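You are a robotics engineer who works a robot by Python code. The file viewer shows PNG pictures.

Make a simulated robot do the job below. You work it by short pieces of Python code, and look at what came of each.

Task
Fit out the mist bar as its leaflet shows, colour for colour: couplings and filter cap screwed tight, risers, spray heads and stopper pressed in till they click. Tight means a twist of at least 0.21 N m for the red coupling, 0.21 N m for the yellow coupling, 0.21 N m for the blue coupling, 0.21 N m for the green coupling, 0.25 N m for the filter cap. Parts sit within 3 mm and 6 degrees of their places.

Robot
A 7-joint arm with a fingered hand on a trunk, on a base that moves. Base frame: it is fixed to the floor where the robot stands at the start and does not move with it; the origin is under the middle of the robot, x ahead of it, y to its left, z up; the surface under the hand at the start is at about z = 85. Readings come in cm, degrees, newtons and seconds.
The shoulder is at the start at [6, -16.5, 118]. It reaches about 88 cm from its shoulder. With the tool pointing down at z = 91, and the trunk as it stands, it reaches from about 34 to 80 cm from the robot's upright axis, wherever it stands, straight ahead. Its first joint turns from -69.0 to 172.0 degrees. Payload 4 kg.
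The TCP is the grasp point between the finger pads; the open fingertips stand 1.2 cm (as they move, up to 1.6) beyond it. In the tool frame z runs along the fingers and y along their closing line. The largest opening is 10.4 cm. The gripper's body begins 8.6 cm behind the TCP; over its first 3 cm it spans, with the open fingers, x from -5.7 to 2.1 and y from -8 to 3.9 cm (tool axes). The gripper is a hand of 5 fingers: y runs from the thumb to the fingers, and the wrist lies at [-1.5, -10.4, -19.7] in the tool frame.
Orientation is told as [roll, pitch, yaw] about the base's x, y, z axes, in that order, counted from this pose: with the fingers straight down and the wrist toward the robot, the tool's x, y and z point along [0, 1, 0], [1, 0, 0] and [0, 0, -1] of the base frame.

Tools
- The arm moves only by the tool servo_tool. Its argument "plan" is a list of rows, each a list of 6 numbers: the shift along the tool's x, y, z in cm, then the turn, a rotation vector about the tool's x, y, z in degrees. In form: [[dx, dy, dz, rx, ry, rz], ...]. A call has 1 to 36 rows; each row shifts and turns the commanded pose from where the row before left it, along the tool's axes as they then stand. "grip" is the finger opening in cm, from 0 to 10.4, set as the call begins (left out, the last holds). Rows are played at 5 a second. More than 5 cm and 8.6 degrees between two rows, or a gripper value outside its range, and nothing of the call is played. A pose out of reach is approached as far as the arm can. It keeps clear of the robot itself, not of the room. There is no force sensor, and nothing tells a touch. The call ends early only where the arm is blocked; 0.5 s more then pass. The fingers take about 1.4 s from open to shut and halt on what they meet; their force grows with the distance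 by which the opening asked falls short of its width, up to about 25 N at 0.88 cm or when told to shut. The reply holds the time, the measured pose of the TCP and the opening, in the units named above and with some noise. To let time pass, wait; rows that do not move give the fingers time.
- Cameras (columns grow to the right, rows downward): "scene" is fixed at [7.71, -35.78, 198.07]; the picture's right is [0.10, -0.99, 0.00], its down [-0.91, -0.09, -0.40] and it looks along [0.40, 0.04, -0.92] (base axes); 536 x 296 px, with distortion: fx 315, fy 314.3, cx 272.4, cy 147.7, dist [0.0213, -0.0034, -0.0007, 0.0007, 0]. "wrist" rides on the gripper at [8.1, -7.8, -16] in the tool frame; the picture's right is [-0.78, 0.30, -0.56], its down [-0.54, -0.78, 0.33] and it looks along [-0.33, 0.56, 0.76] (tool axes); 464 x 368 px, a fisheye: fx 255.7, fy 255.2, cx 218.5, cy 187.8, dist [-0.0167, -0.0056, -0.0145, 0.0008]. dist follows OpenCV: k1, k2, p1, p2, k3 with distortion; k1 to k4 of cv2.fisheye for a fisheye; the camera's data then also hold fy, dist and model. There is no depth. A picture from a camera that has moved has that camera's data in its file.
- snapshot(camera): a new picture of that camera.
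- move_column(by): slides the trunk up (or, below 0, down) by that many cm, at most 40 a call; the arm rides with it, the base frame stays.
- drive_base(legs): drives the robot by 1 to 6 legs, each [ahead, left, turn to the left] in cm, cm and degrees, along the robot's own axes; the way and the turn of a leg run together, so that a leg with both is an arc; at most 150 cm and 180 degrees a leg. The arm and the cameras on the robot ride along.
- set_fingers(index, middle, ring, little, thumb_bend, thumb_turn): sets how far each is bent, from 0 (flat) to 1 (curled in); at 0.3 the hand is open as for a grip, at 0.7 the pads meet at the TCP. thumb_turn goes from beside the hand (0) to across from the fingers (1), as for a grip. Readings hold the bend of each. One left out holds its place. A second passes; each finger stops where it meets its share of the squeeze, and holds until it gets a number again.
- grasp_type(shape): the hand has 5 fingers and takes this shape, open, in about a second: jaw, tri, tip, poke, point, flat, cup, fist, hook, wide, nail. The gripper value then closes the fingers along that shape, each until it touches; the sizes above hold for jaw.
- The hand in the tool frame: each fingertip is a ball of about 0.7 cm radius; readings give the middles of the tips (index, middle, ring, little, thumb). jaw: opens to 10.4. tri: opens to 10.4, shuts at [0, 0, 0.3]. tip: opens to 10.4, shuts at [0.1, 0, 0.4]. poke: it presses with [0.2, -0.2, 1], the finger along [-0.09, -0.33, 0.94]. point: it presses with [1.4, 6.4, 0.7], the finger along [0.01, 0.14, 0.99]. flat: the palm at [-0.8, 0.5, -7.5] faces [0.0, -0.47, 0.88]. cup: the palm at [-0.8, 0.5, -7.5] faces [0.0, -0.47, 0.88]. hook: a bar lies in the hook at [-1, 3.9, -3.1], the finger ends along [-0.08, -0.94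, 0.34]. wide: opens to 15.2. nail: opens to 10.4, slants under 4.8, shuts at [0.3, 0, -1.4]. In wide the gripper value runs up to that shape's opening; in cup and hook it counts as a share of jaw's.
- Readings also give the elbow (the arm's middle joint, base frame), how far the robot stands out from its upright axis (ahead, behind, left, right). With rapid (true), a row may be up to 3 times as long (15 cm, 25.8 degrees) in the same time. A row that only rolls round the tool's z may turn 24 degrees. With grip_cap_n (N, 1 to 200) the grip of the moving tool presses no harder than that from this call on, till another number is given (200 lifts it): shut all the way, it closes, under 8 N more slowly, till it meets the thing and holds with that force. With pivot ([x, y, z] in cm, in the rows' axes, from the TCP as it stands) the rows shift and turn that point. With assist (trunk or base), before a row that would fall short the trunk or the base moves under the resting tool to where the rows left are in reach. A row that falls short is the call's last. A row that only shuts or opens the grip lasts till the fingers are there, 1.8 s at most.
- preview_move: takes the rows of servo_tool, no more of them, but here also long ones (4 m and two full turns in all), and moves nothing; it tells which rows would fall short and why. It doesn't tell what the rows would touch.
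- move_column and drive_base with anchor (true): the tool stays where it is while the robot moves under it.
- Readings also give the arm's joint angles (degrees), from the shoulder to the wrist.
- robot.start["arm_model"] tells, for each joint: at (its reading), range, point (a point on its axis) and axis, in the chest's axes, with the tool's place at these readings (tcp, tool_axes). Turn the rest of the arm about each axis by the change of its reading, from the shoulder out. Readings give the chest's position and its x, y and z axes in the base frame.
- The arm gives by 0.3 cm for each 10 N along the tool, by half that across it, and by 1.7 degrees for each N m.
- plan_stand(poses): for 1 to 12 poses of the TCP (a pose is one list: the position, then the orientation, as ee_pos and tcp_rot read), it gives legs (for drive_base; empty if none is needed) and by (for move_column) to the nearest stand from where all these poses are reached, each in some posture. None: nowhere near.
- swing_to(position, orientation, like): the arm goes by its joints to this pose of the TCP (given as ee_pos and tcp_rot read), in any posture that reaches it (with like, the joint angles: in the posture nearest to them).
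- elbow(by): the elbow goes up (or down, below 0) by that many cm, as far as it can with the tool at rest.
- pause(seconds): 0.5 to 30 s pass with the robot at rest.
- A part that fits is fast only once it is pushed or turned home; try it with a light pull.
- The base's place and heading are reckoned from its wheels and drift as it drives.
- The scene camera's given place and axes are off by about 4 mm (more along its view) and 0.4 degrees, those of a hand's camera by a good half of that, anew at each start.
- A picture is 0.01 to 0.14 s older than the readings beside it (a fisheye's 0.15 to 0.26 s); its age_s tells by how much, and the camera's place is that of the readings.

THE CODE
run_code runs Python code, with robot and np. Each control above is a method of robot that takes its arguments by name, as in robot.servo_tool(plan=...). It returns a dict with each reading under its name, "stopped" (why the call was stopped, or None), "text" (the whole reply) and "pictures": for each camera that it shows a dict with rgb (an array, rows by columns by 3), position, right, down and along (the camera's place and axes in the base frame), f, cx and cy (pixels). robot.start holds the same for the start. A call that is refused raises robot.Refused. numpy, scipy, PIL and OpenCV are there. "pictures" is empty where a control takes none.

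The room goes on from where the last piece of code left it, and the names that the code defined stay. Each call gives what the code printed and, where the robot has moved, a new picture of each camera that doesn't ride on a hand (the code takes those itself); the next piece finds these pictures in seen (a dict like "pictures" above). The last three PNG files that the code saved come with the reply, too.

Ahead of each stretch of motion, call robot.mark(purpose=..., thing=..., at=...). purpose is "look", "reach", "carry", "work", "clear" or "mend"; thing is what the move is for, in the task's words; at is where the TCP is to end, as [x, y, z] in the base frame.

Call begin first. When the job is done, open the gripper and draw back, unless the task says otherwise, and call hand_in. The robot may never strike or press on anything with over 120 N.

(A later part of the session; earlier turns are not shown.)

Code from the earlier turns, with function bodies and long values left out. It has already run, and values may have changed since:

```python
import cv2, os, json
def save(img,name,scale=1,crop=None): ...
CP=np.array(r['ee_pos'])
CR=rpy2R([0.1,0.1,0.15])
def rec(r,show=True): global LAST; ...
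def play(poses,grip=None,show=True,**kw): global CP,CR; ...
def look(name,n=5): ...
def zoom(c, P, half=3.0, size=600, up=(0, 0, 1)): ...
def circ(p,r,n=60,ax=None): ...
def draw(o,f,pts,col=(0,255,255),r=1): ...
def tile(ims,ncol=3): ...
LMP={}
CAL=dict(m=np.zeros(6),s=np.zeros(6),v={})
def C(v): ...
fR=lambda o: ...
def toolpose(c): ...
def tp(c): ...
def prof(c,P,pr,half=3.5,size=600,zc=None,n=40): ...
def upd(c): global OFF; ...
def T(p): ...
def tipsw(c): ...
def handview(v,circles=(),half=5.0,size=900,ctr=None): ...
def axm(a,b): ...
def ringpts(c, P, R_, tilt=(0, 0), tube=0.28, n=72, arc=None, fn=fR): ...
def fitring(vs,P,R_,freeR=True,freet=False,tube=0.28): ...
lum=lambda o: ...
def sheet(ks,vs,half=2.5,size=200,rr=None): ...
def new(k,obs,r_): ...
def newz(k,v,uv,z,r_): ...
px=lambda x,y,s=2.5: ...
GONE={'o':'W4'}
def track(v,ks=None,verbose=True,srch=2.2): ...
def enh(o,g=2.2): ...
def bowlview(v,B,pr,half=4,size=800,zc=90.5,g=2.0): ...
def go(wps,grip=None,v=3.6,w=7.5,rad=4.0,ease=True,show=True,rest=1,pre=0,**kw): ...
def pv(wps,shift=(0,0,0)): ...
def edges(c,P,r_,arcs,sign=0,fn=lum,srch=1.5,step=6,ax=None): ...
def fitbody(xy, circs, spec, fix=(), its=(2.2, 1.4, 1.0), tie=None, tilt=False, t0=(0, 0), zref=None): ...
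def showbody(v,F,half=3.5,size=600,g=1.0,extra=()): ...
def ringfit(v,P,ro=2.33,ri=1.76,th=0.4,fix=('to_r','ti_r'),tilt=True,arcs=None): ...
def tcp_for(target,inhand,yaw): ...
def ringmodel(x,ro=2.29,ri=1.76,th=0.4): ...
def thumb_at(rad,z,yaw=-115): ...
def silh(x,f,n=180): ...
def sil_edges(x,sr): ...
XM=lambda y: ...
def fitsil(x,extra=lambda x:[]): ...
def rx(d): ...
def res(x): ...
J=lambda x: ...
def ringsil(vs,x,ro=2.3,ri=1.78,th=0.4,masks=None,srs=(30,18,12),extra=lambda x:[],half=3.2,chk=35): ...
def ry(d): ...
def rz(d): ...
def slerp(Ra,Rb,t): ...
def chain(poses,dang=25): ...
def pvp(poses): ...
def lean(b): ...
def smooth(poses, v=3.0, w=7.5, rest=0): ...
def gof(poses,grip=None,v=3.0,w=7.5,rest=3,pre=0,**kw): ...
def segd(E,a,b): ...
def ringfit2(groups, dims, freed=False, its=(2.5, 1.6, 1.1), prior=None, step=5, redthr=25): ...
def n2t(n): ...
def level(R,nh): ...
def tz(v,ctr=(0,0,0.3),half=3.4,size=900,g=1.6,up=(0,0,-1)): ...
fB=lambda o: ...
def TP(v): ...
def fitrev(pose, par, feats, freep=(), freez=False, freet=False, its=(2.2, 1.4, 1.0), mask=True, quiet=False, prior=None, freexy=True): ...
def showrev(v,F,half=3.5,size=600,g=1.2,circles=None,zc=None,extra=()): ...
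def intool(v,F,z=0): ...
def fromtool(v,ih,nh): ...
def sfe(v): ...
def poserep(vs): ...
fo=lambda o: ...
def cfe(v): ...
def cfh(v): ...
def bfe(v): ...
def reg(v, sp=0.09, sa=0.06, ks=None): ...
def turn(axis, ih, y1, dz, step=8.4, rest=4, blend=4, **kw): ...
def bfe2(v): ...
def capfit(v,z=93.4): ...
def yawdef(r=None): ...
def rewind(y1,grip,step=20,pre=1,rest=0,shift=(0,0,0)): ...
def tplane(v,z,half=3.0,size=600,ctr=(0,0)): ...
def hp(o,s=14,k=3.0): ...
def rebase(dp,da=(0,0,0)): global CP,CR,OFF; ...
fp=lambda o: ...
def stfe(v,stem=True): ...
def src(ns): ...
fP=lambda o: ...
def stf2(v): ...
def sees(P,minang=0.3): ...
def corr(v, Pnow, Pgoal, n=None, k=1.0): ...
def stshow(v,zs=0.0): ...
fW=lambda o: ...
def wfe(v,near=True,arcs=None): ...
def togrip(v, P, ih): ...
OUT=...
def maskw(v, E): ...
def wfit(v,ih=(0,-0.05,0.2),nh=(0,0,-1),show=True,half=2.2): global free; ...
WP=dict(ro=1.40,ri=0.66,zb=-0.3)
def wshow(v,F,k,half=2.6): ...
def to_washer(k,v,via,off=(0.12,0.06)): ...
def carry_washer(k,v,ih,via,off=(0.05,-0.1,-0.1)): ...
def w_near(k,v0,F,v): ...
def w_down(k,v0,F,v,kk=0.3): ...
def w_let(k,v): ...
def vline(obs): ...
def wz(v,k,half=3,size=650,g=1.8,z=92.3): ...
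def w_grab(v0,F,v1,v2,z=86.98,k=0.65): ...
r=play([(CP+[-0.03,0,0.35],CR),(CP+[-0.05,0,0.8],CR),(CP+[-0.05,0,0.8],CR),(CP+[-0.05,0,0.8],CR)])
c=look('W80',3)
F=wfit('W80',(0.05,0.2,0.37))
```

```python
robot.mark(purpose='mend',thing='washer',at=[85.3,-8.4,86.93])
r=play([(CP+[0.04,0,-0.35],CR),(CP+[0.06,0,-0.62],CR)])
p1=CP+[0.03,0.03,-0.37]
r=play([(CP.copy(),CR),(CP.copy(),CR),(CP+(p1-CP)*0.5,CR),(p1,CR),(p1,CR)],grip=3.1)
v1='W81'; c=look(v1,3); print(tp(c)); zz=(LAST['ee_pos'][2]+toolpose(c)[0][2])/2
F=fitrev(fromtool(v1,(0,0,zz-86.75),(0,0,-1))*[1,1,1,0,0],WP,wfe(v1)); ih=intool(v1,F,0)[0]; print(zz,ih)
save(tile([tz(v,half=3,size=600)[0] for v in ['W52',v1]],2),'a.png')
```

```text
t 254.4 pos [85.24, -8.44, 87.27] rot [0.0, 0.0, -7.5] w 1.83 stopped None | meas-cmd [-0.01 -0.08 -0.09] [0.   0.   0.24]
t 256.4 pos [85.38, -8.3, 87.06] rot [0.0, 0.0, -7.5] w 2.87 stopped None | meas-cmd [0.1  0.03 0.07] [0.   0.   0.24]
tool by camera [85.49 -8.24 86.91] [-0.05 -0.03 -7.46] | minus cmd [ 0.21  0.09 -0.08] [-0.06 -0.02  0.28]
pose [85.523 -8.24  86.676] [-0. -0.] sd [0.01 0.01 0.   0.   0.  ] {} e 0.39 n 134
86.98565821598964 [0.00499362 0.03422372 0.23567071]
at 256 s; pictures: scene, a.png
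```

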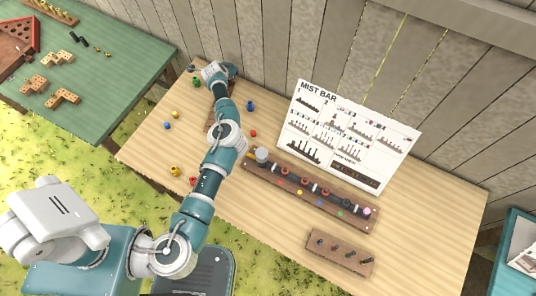

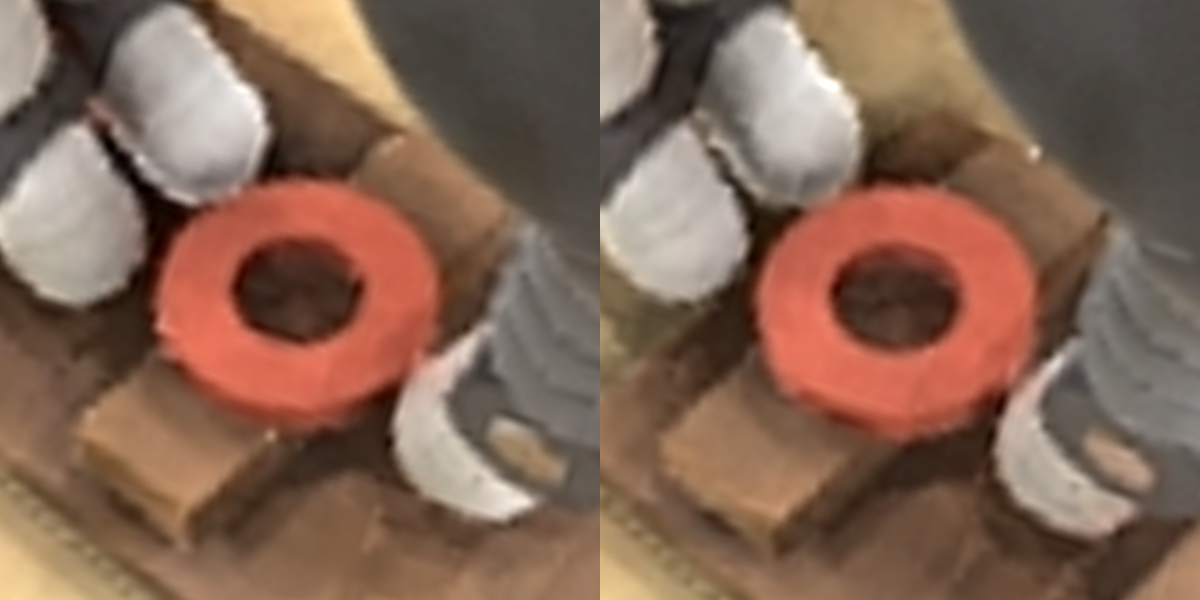

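```python
r=play([(CP+[0,0,-0.08],CR)]*4,grip=0,grip_cap_n=3)
c=look('W82',3); print(tp(c)); F=wfit('W82',(0,0.05,0.16)); print(intool('W82',F,0), r['fingertips'])
save(tile([tz(v,half=3,size=600)[0] for v in ['W61','W68','W82']],3),'a.png')
```

```text
t 257.7 pos [85.31, -8.41, 86.82] rot [0.0, 0.0, -7.5] w 1.99 stopped None | meas-cmd [ 0.03 -0.08 -0.09] [0.   0.   0.24]
tool by camera [85.39 -8.41 86.82] [-0.02 -0.05 -7.57] | minus cmd [ 0.11 -0.07 -0.09] [-0.03 -0.05  0.18]
pose [85.259 -8.647 86.661] [-0.5  1.5] sd [0.01 0.01 0.   1.18 1.96] {} e 0.50 n 75
(array([-0.2568676 , -0.09677858,  0.15997732]), array([ 0.01179312,  0.0253175 , -0.9996099 ])) [[0.86, 1.48, 0.48], [-0.74, 1.56, 0.31], [-2.45, -0.69, -5.88], [-3.6, -0.81, -6.57], [0.03, -1.95, 0.29]]
at 258 s; pictures: scene, a.png
```

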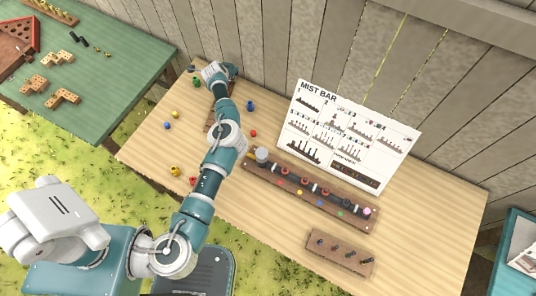

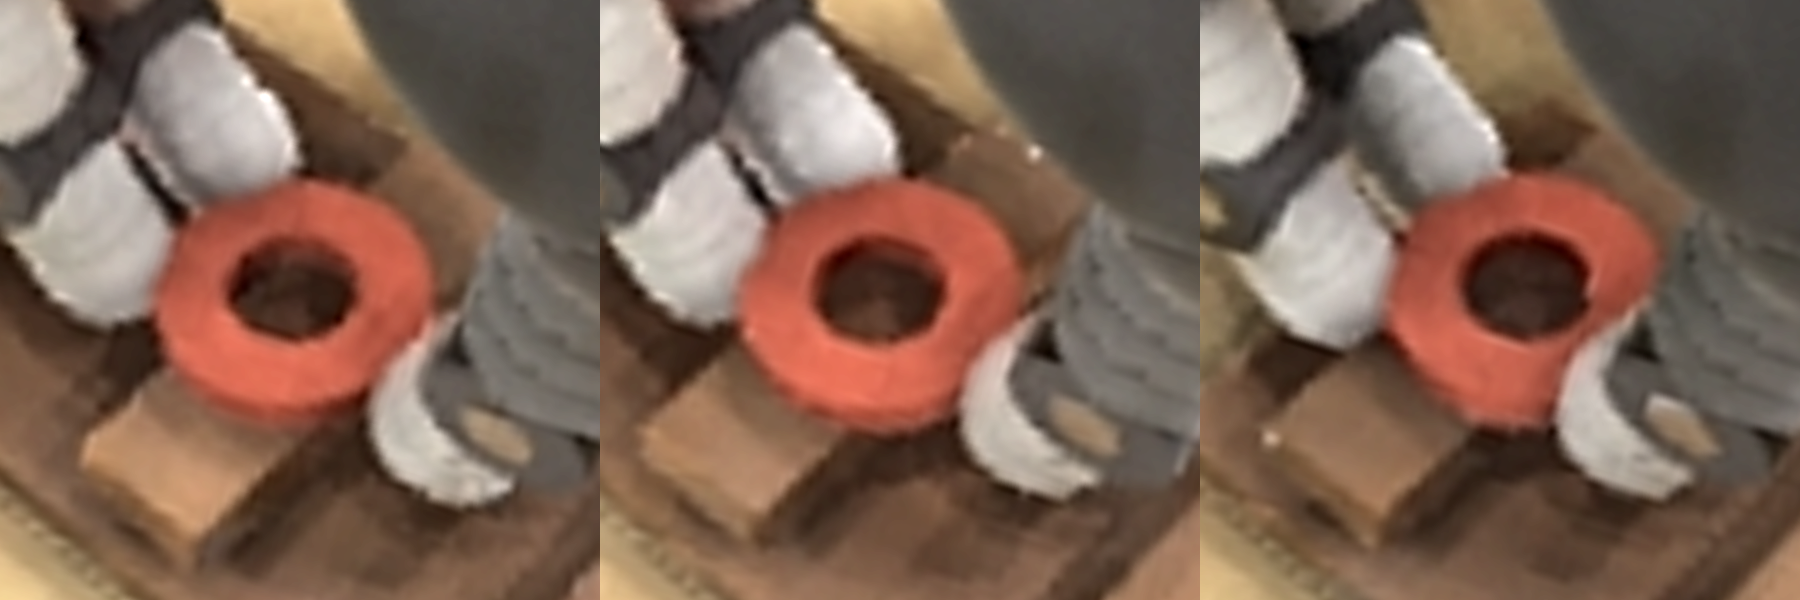

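```python
robot.mark(purpose='carry',thing='washer',at=[float(OUT['G'][0]),float(OUT['G'][1]),91.6])
r=play([(CP+[-0.0,0,0.35],CR),(CP+[-0.03,0,0.9],CR),(CP+[-0.03,0,0.9],CR),(CP+[-0.03,0,0.9],CR)])
c=look('W83',3); F=wfit('W83',(-0.2,-0.13,0.1)); print(intool('W83',F,0), r['fingertips'])
save(tile([tz(v,half=3,size=600)[0] for v in ['W62','W82','W83']],3),'a.png')
```

```text
t 258.6 pos [85.15, -8.44, 87.76] rot [0.0, 0.0, -7.5] w 1.99 stopped None | meas-cmd [-0.1  -0.11 -0.05] [0.   0.   0.24]
pose [85.101 -8.684 87.611] [-0.7  3.2] sd [0.02 0.01 0.   1.25 2.08] {} e 0.53 n 75
(array([-0.22094554, -0.12647391,  0.10000546]), array([ 0.02031004,  0.05523463, -0.99826682])) [[0.86, 1.48, 0.48], [-0.74, 1.56, 0.31], [-2.48, -0.73, -6.04], [-3.68, -0.73, -6.63], [0.03, -1.95, 0.29]]
at 259 s; pictures: scene, a.png
```

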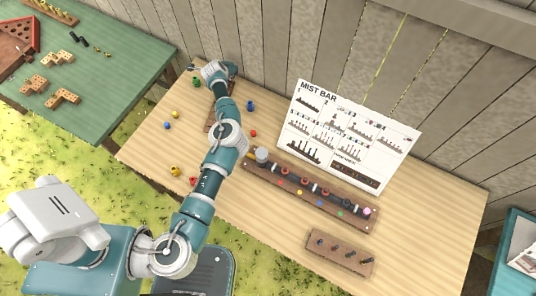

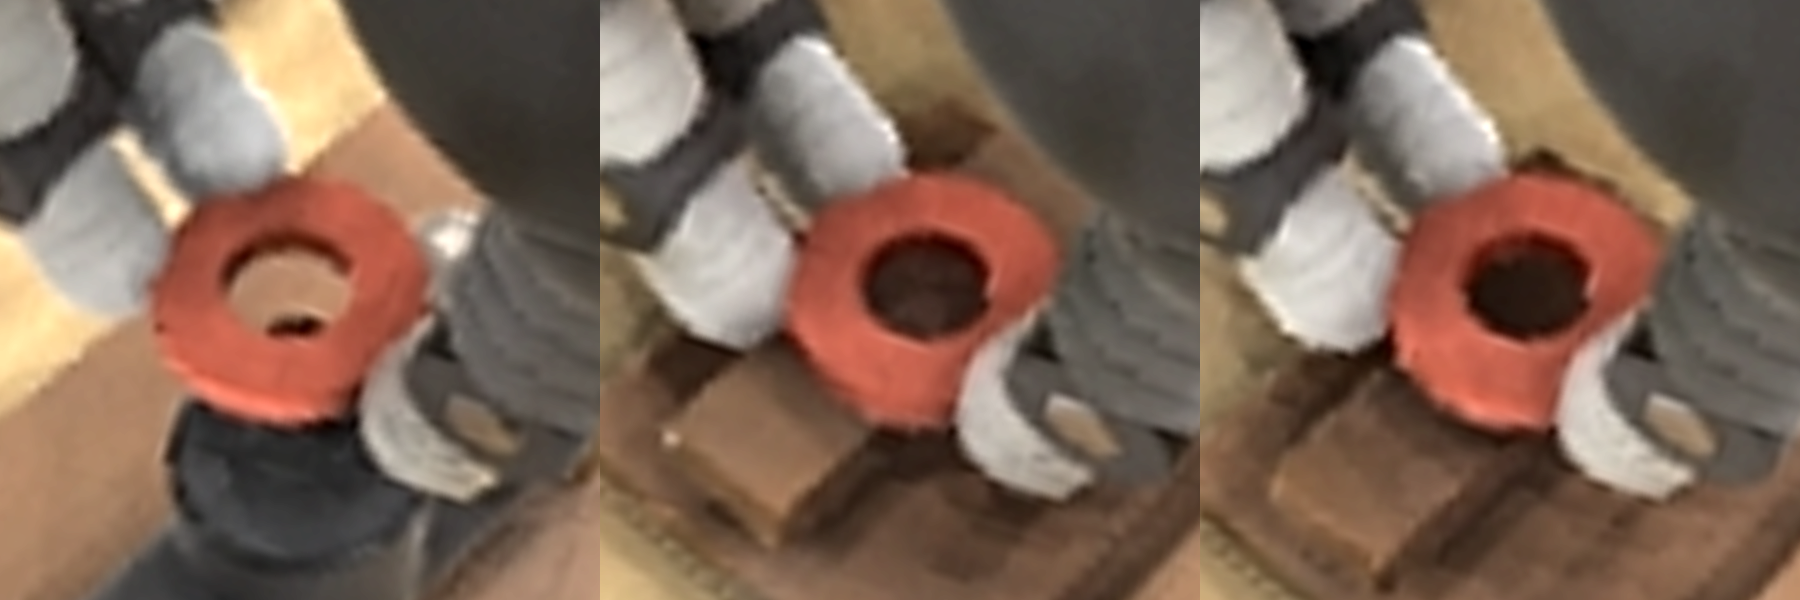

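```python
F=carry_washer('G','W84',(-0.22,-0.12,0.12),[((56,-28,101.5),-16)],off=(0.14,-0.2,-0.1))
```

```text
Traceback (most recent call last):
  File "code140", line 1, in <module>
    F=carry_washer('G','W84',(-0.22,-0.12,0.12),[((56,-28,101.5),-16)],off=(0.14,-0.2,-0.1))
  File "code115", line 4, in carry_washer
    r=go([((s[0]-0.0,s[1],93.0),RKY)]+via+[((e[0]+0.7,e[1]+1.4,99.0),BY),(e,BY)],rest=4,v=4.0,rad=3.5)
  File "code27", line 5, in go
    if not pv['text'].startswith('every row is in reach'): raise RuntimeError(pv['text'])
                                                           ^^^^^^^^^^^^^^^^^^^^^^^^^^^^^^
RuntimeError: would fall short: row 20, 21 (row 20: joint 7 at its end (1 is at the shoulder); short by 3.3 cm and 0.0 degrees; another posture of the arm reaches the last pose; with assist the robot looks for a place from which the rows are in reach)
fingertips at the last pose, as now bent (base frame): [[39.3, -58.2, 93.6], [38.9, -59.8, 93.6], [36.1, -60.5, 100.0], [35.7, -61.5, 100.6], [36.0, -57.7, 93.7]]
at 259 s; pictures: scene
```

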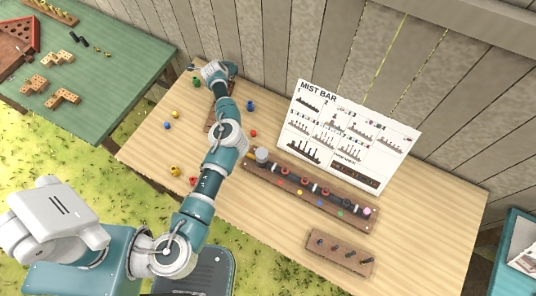

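```python
print(LAST['joint angles'], robot.start['arm_model'][-1] if isinstance(robot.start['arm_model'],list) else '')
BY=-45
F=carry_washer('G','W84',(-0.22,-0.12,0.12),[((56,-28,101.5),-25)],off=(0.1,-0.17,-0.12)); print(LAST['joint angles'])
```

```text
[87.3, 16.7, -108.3, 42.1, -104.0, 45.8, -134.4] 
t 264.3 pos [37.87, -58.54, 94.01] rot [0.2, -0.1, -44.7] w 1.99 stopped None | meas-cmd [ 0.15 -0.08  0.02] [ 0.07 -0.21  0.3 ]
W84 dB(1.8) dG(1.7)
W84 true-cmd [ 0.09 -0.17 -0.13] [ 0.06 -0.17  0.31] | read-cmd [ 0.15 -0.08  0.02]
[[0.86, 1.48, 0.48], [-0.74, 1.56, 0.31], [-2.48, -0.73, -6.04], [-3.68, -0.73, -6.63], [0.03, -1.95, 0.29]]
pose [ 37.559 -58.732  93.739] [3.9 1.3] sd [0.01 0.01 0.   0.99 1.42] {} e 0.31 n 74
(array([-0.25080208, -0.10324184,  0.11993712]), array([-0.03022923,  0.06498945, -0.99742797])) off [-0.02 -0.03]
[122.9, 120.7, -112.2, 103.4, -123.1, 67.8, -148.5]
at 264 s; pictures: scene, a.png
```

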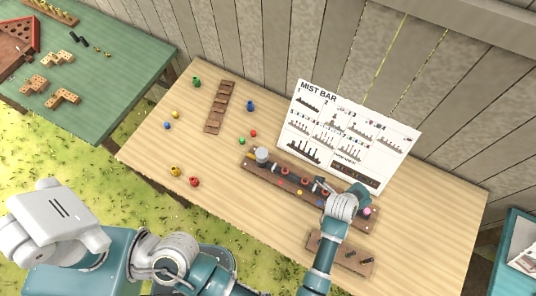

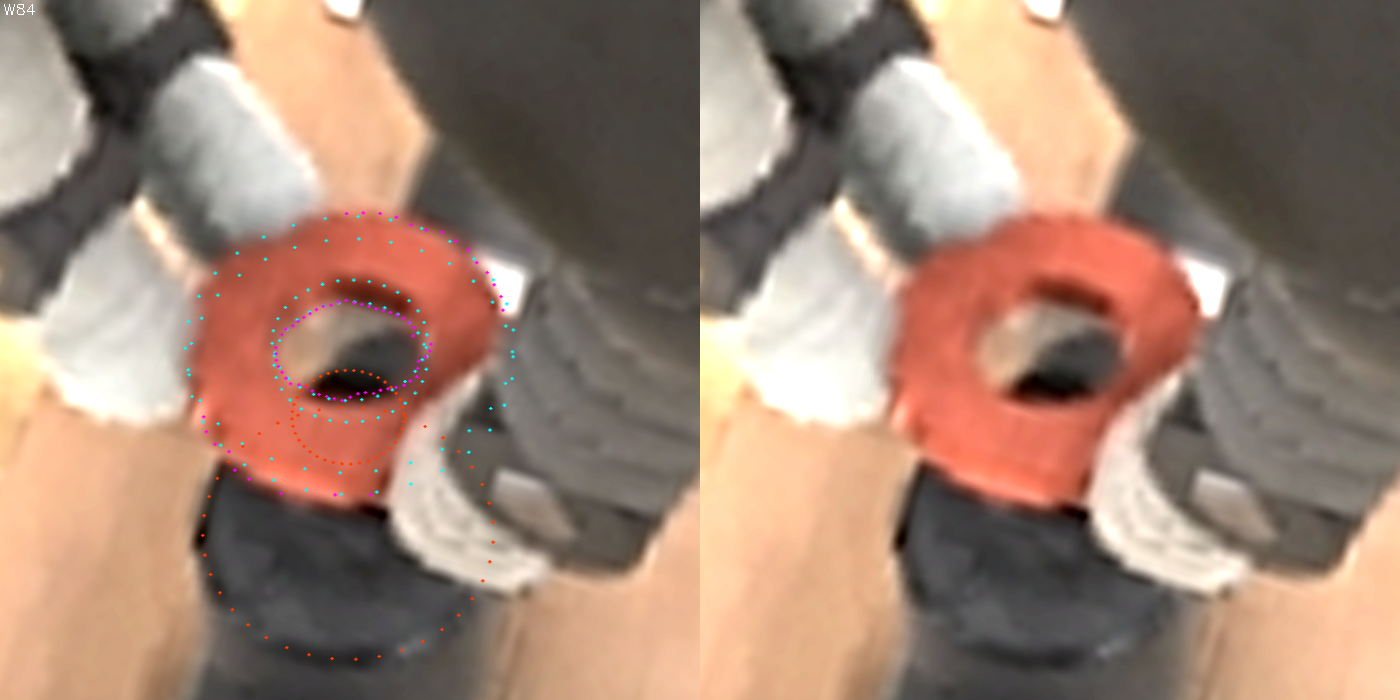

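```python
F=w_near('G','W84',F,'W85')
```

```text
t 265.4 pos [37.76, -58.67, 93.33] rot [-0.7, -1.9, -44.7] w 1.99 stopped None | meas-cmd [ 0.03 -0.25 -0.07] [ 0.12 -0.22  0.29]
W85 dB(1.5) dG(1.5)
W85 true-cmd [ 0.22 -0.17 -0.05] [ 0.07 -0.22  0.36] | read-cmd [ 0.03 -0.25 -0.07]
pose [ 37.728 -58.729  93.228] [2.9 2.3] sd [0.01 0.01 0.   1.03 1.36] {} e 0.27 n 72
(array([-0.25606535, -0.06621143,  0.12126001]), array([-0.02144981,  0.09802272, -0.99495299])) off [ 0.15 -0.03]
at 265 s; pictures: scene, a.png
```

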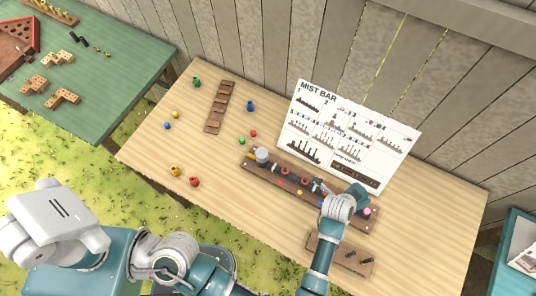

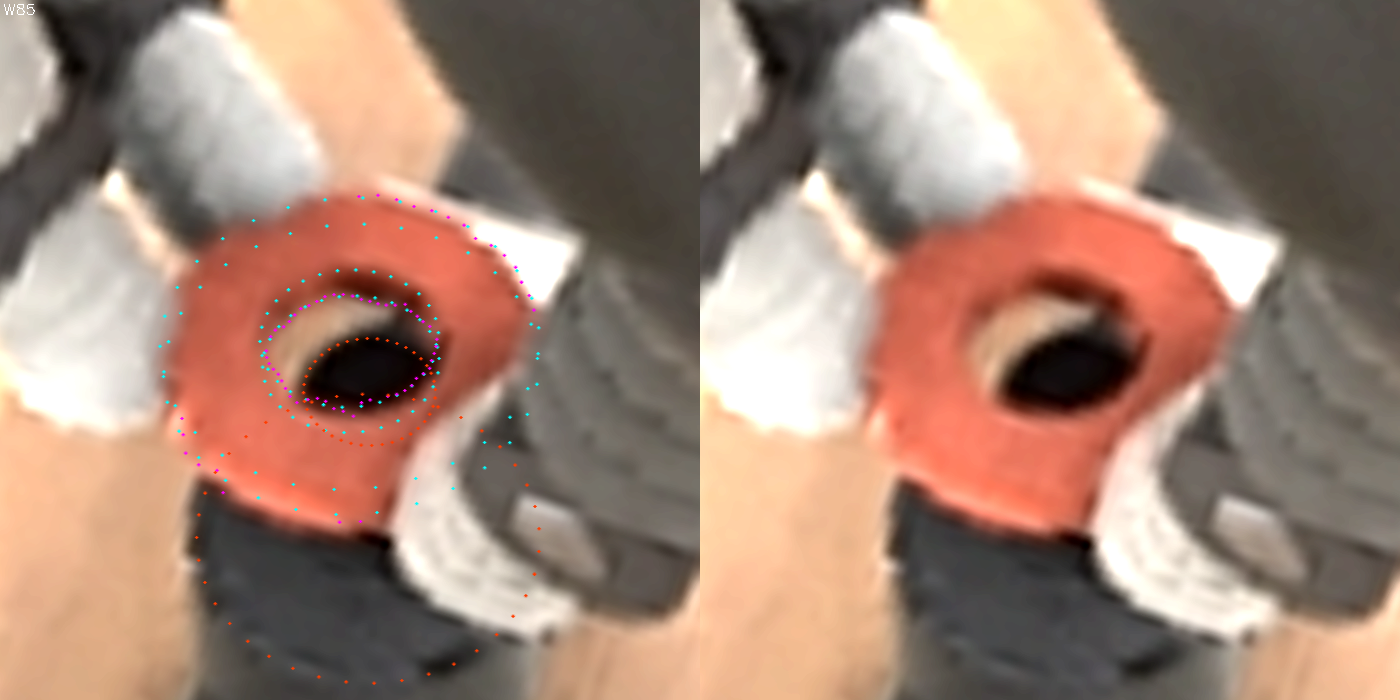

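```python
ihw,nhw=intool('W85',F,0)
p1=CP+[-0.12,0.02,0]
r=play([(p1+[0,0,-d],CR) for d in (0.02,0.1,0.35,0.65,0.95,0.95,0.95,0.95)])
v='W86'; c=look(v); track(v,srch=3); reg(v); poserep([v])
F=wfit(v,ihw,nhw); print(intool(v,F,0), 'off',np.round(F['pose'][:2]-OUT['G'],2)); save(wshow(v,F,'G'),'a.png')
```

```text
t 267.5 pos [37.73, -58.45, 92.41] rot [-0.7, -1.9, -44.7] w 2.00 stopped None | meas-cmd [ 0.12 -0.05 -0.04] [ 0.12 -0.22  0.29]
W86 dB(0.6) dG(0.3)
W86 true-cmd [ 0.23 -0.11 -0.05] [ 0.13 -0.25  0.39] | read-cmd [ 0.12 -0.05 -0.04]
pose [ 37.633 -58.721  92.281] [-1.8  1.3] sd [0.02 0.01 0.   1.39 2.08] {} e 0.53 n 56
(array([-0.28799663, -0.00371138,  0.12372417]), array([ 0.02585127,  0.02784928, -0.9992778 ])) off [ 0.06 -0.02]
at 267 s; pictures: scene, a.png
```

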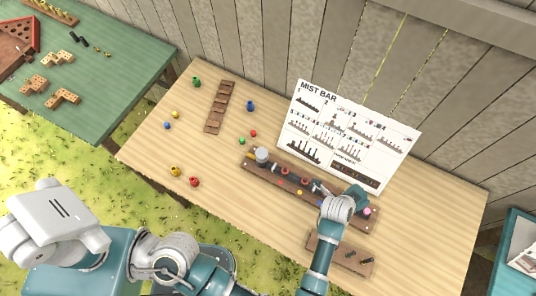

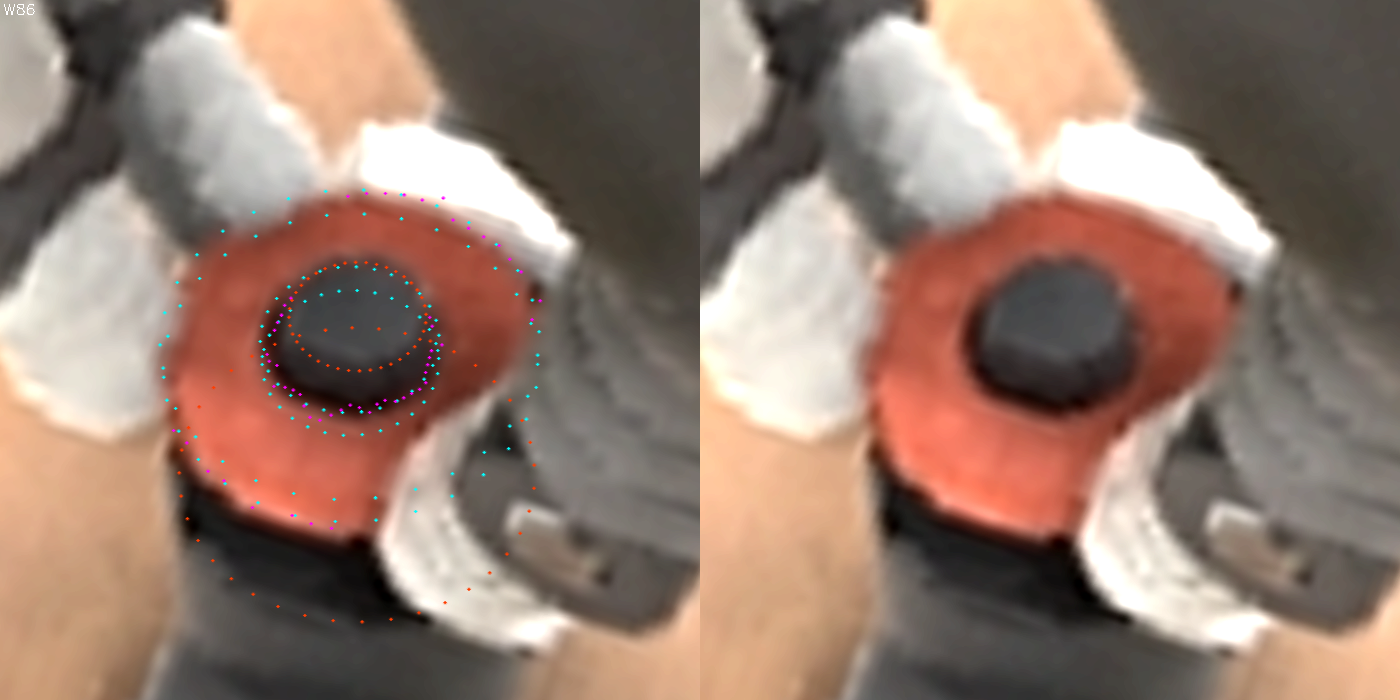

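```python
p1=CP+[-0.06,0,0]
r=play([(p1+[0,0,-d],CR) for d in (0.35,0.7)])
w_let('G','W87')
```

```text
t 268.4 pos [37.74, -58.57, 91.89] rot [-0.7, -1.9, -44.7] w 1.93 stopped None | meas-cmd [ 0.19 -0.17  0.14] [ 0.12 -0.22  0.29]
t 269.9 pos [37.74, -58.57, 91.89] rot [-0.7, -1.9, -44.7] w 2.98 stopped None | meas-cmd [ 0.19 -0.17  0.14] [ 0.12 -0.22  0.29]
W87 dB(0.5) dG(0.7)
W87 true-cmd [ 0.3  -0.17  0.02] [ 0.17 -0.25  0.35] | read-cmd [ 0.19 -0.17  0.14]
at 270 s; pictures: scene, a.png
```

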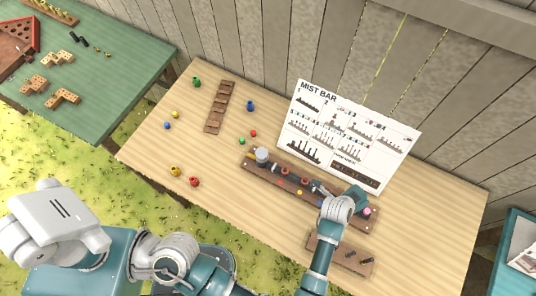

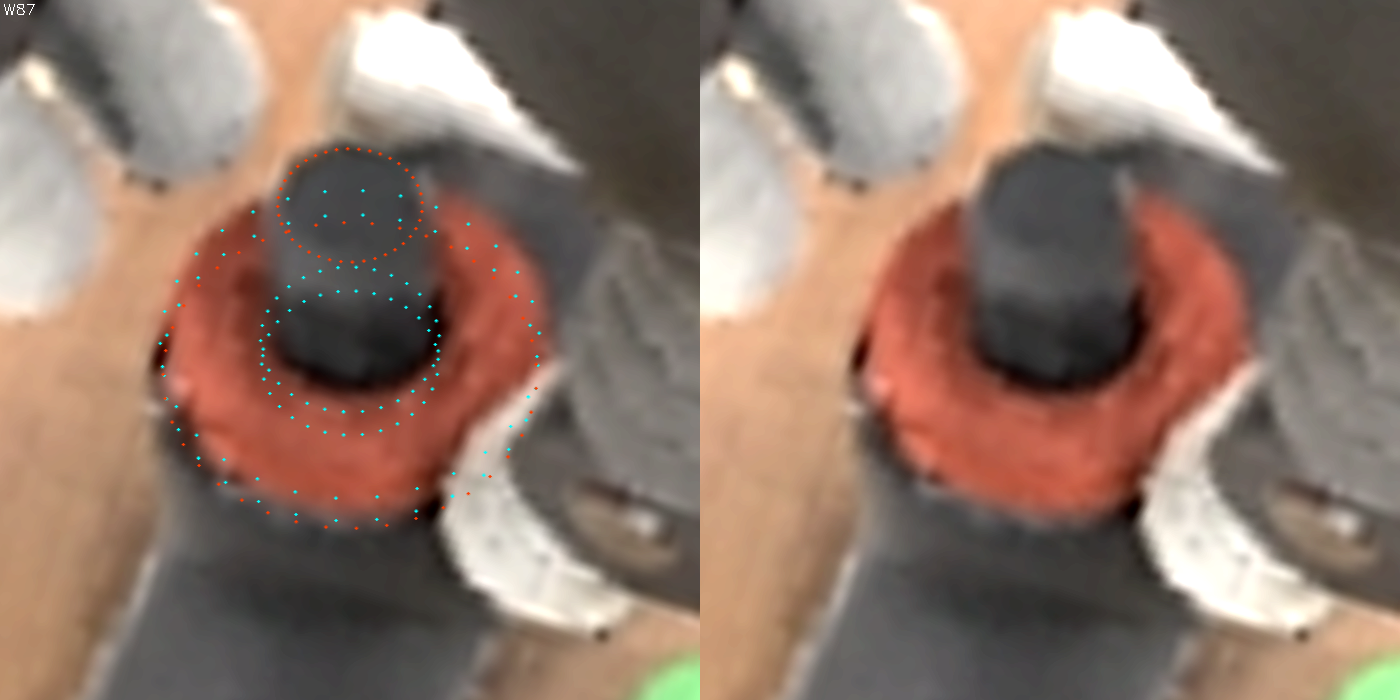

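```python
for v in ['W51','W58','W59','W66','W77','W78','W42','W43']:
    if v not in CAL['v']: track(v,srch=3); reg(v)
cG=LMP['cGh']; cB=LMP['cBh']; print(cG,cB); print(sees(cG-[0,0,2])); print(sees(cB-[0,0,2]))
ims=[]
for P,v in [(cG,'W51'),(cG,'W58'),(cG,'W42'),(cB,'W42'),(cB,'W43'),(cB,'W66'),(cB,'W56'),(cB,'W57')]:
    o,f,_=zoom(C(v),[P[0],P[1],87.3],3.0,480); o=enh(o,1.5)
    for z,r_ in[(85,1.5),(87,1.5),(88,1.3),(89.75,1.07)]: draw(o,f,circ([P[0],P[1],z],r_,16),(255,255,0))
    cv2.putText(o,v,(3,14),0,0.5,(255,255,255),1); ims.append(o)
save(tile(ims,4),'a.png')
save(tile([wz('W87','B',2.5,500,1.8,91.3),wz('W84','B',2.5,500,1.8,91.3),wz('W69','Y',2.5,500,1.8,91.3),wz('W62','R',2.5,500,1.8,91.3)],4),'b.png')
```

```text
W78 
W43 hR(1.2)
[84.23509167  4.36120838 89.65908434] [ 74.63278821 -19.94734499  89.661086  ]
[('W0', 58.3, 59, 165), ('W1', 56.4, 62, 151), ('W2', 37.5, 47, -179), ('W3', 32.0, 37, -177), ('W4', 29.6, 31, -177), ('W5', 29.6, 30, -177), ('W6', 31.4, 36, -177), ('W7', 53.4, 32, -152), ('W7b', 53.4, 32, -152), ('W29', 57.8, 29, -149), ('W30', 56.5, 27, -148), ('W33', 61.7, 23, -141), ('W35', 58.0, 24, -147), ('W37', 58.0, 24, -146), ('W51', 25.6, 42, -175), ('W52', 24.0, 39, -175), ('W53', 24.0, 39, -175), ('W58', 22.1, 49, -170), ('W59', 21.0, 47, -169), ('W60', 20.9, 47, -170), ('W61', 20.7, 47, -170), ('W66', 19.5, 59, -163), ('W67', 18.3, 55, -162), ('W68', 18.2, 55, -162), ('W77', 17.7, 69, -146), ('W78', 16.4, 67, -146), ('W78b', 16.7, 67, -146), ('W79', 16.7, 67, -146), ('W80', 17.4, 68, -147), ('W81', 16.4, 68, -146), ('W82', 16.4, 67, -145), ('W83', 17.3, 68, -145)]
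[('W7', 41.6, 43, 174), ('W7b', 41.6, 43, 174), ('W19', 34.1, 47, 180), ('W20', 33.6, 46, -180), ('W25', 35.7, 50, 170), ('W26', 34.9, 48, 169), ('W27', 32.5, 45, 169), ('W29', 43.6, 39, -176), ('W30', 42.0, 38, -176), ('W31', 41.6, 36, -177), ('W34', 41.0, 36, -177), ('W35', 42.2, 34, -172), ('W36', 41.0, 35, -176), ('W37', 42.0, 34, -172), ('W38', 40.7, 35, -177), ('W39', 31.3, 48, 173), ('W42', 21.8, 60, 169), ('W43', 19.3, 55, 169), ('W44', 19.2, 55, 169), ('W54', 39.9, 36, -169), ('W55', 38.8, 33, -170), ('W56', 37.9, 31, -171), ('W66', 27.1, 38, 90)]
at 270 s; pictures: a.png, b.png
```

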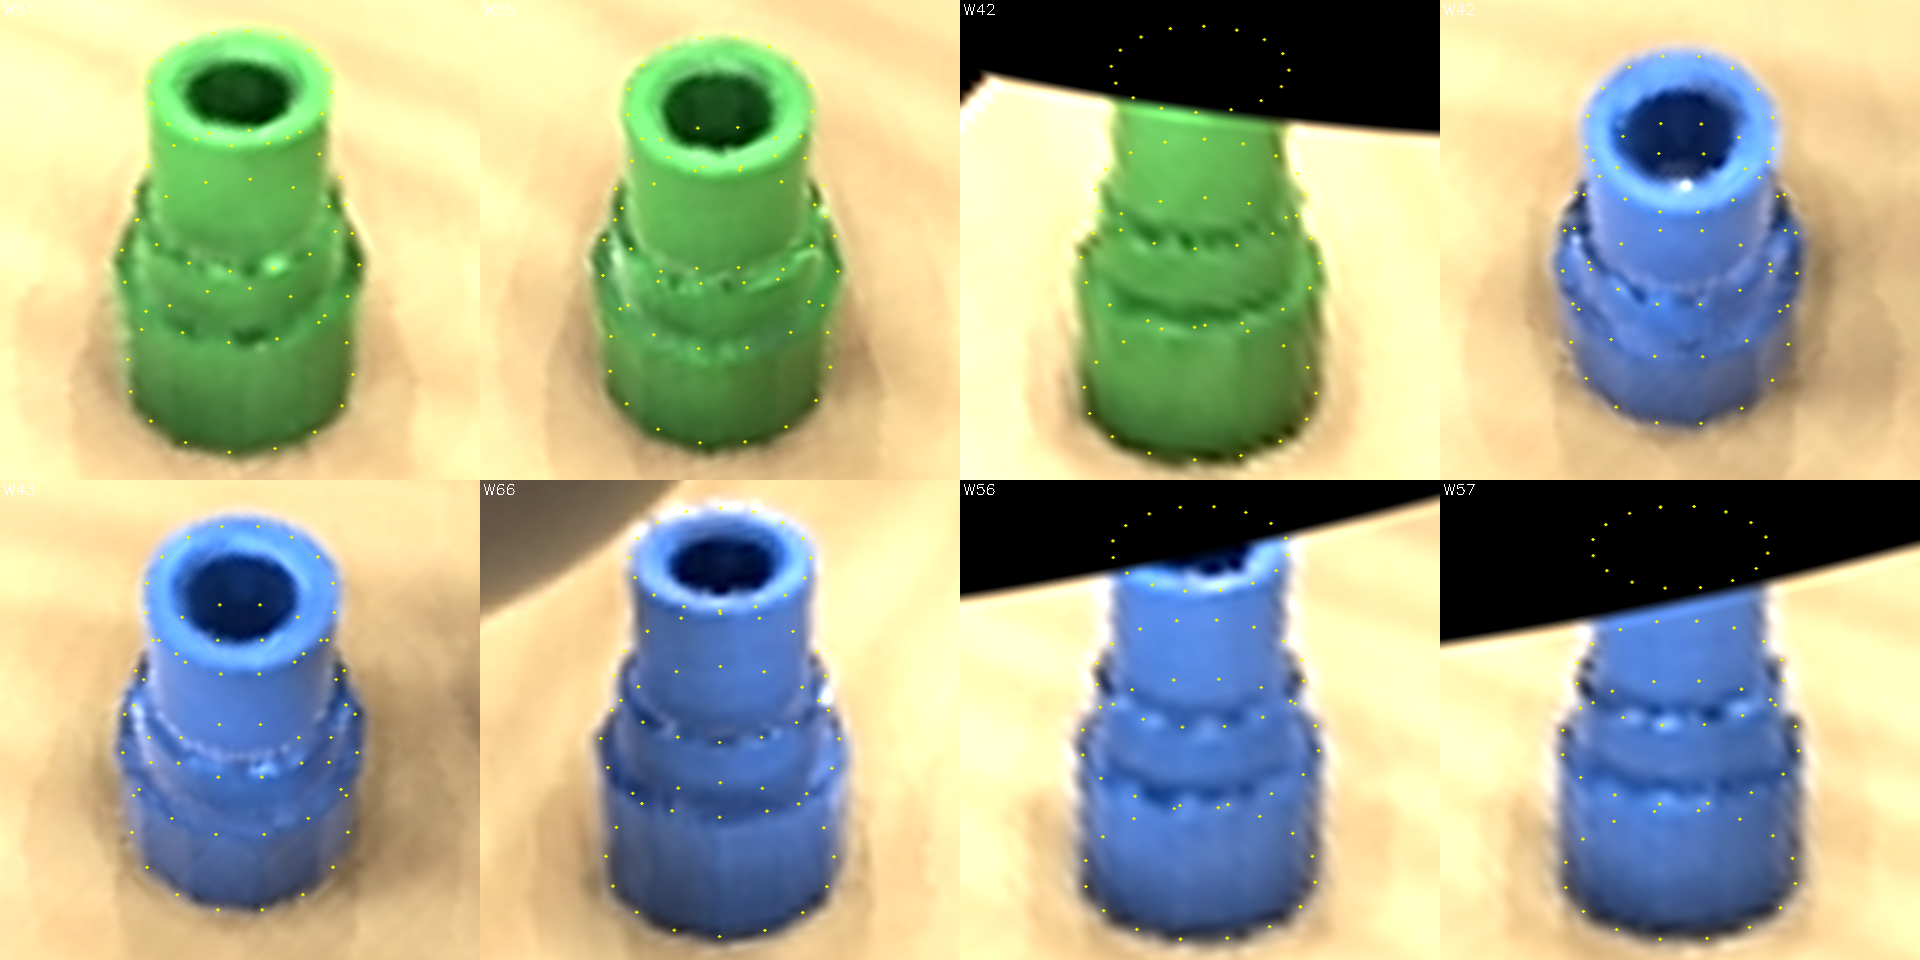

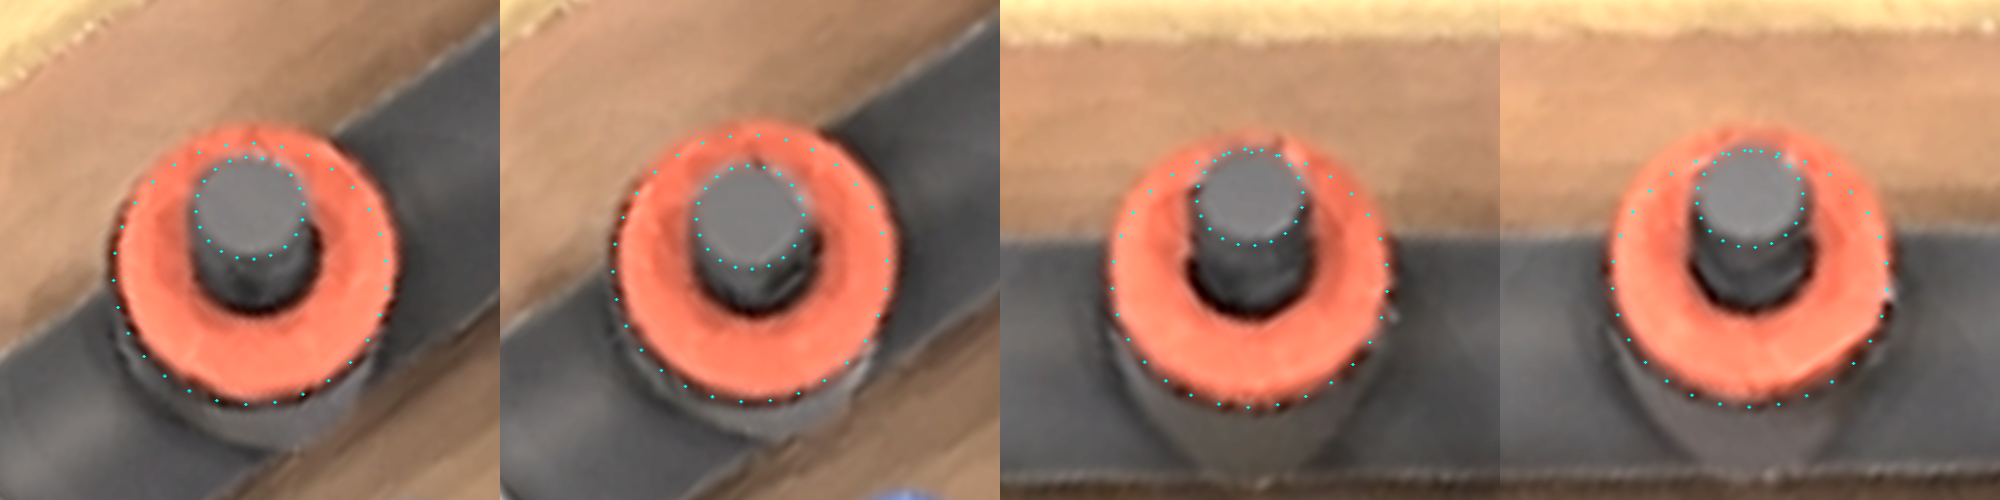

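```python
CF={'G':lambda o:o[...,1]-0.5*o[...,0]-0.5*o[...,2]-0.5*(o[...,0]-o[...,2]),'B':lambda o:o[...,2]-o[...,0],'R':lambda o:o[...,0]-1.3*o[...,1],'Y':lambda o:0.5*(o[...,0]+o[...,1])-1.5*o[...,2]}
KP=dict(r0=1.52,z1=2.05,zt=4.78,rt=1.08,ri=0.62,zi=4.62)
def cfe(v,k,top=True):
    f=CF[k]
    L=[('c',v,0.0,'r0',[(-80,80)],1,f),('s',v,(0.3,1.7),'r0',(-1,1),1,f),('s',v,(3.5,4.5),'rt',(-1,1),1,f)]
    if top: L+=[('c',v,'zt','rt',[(100,260)],1,f),('c',v,'zt','rt',[(-70,70)],1,lum)]
    return L
FG=fitrev([cG[0],cG[1],85,0,0],KP,sum([cfe(v,'G') for v in ['W51','W58','W66','W77','W6','W2']],[]),freep=['r0','rt','zt'],freez=True)
FB=fitrev([cB[0],cB[1],85,0,0],KP,sum([cfe(v,'B') for v in ['W42','W43','W66','W54','W19','W27']],[]),freep=['r0','rt','zt'],freez=True)
ims=[showrev('W58',FG,3,480),showrev('W66',FG,3,480),showrev('W42',FB,3,480),showrev('W66',FB,3,480)]
for P in [(43.5,4,87),(40.3,-3.3,87)]:
    s=sees(np.array(P,float)); print(s)
    for v in ['S0']+[a[0] for a in sorted(s,key=lambda a:a[1])[:3]]:
        o,f,_=zoom(C(v),P,4.5,480); draw(o,f,circ([P[0],P[1],85],1.5,16),(0,0,255)); draw(o,f,circ([P[0],P[1],89.8],1.07,16),(0,0,255)); cv2.putText(o,v,(3,14),0,0.5,(0,0,0),1); ims.append(o)
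    while len(ims)%4: ims.append(np.zeros_like(ims[0]))
save(tile(ims,4),'a.png')
```

```text
pose [84.149  4.353 85.094] [0. 0.] sd [0.01 0.   0.02 0.   0.  ] {'r0': 1.54, 'rt': 1.07, 'zt': 4.72} e 0.32 n 601
pose [ 74.648 -19.941  85.014] [0. 0.] sd [0.01 0.   0.02 0.   0.  ] {'r0': 1.54, 'rt': 1.07, 'zt': 4.8} e 0.29 n 562
[('W0', 52.4, 74, 36), ('W33', 43.4, 35, -95), ('W35', 37.8, 40, -97), ('W37', 37.8, 39, -97)]
[('W33', 37.5, 42, -90)]
at 270 s; pictures: a.png
```

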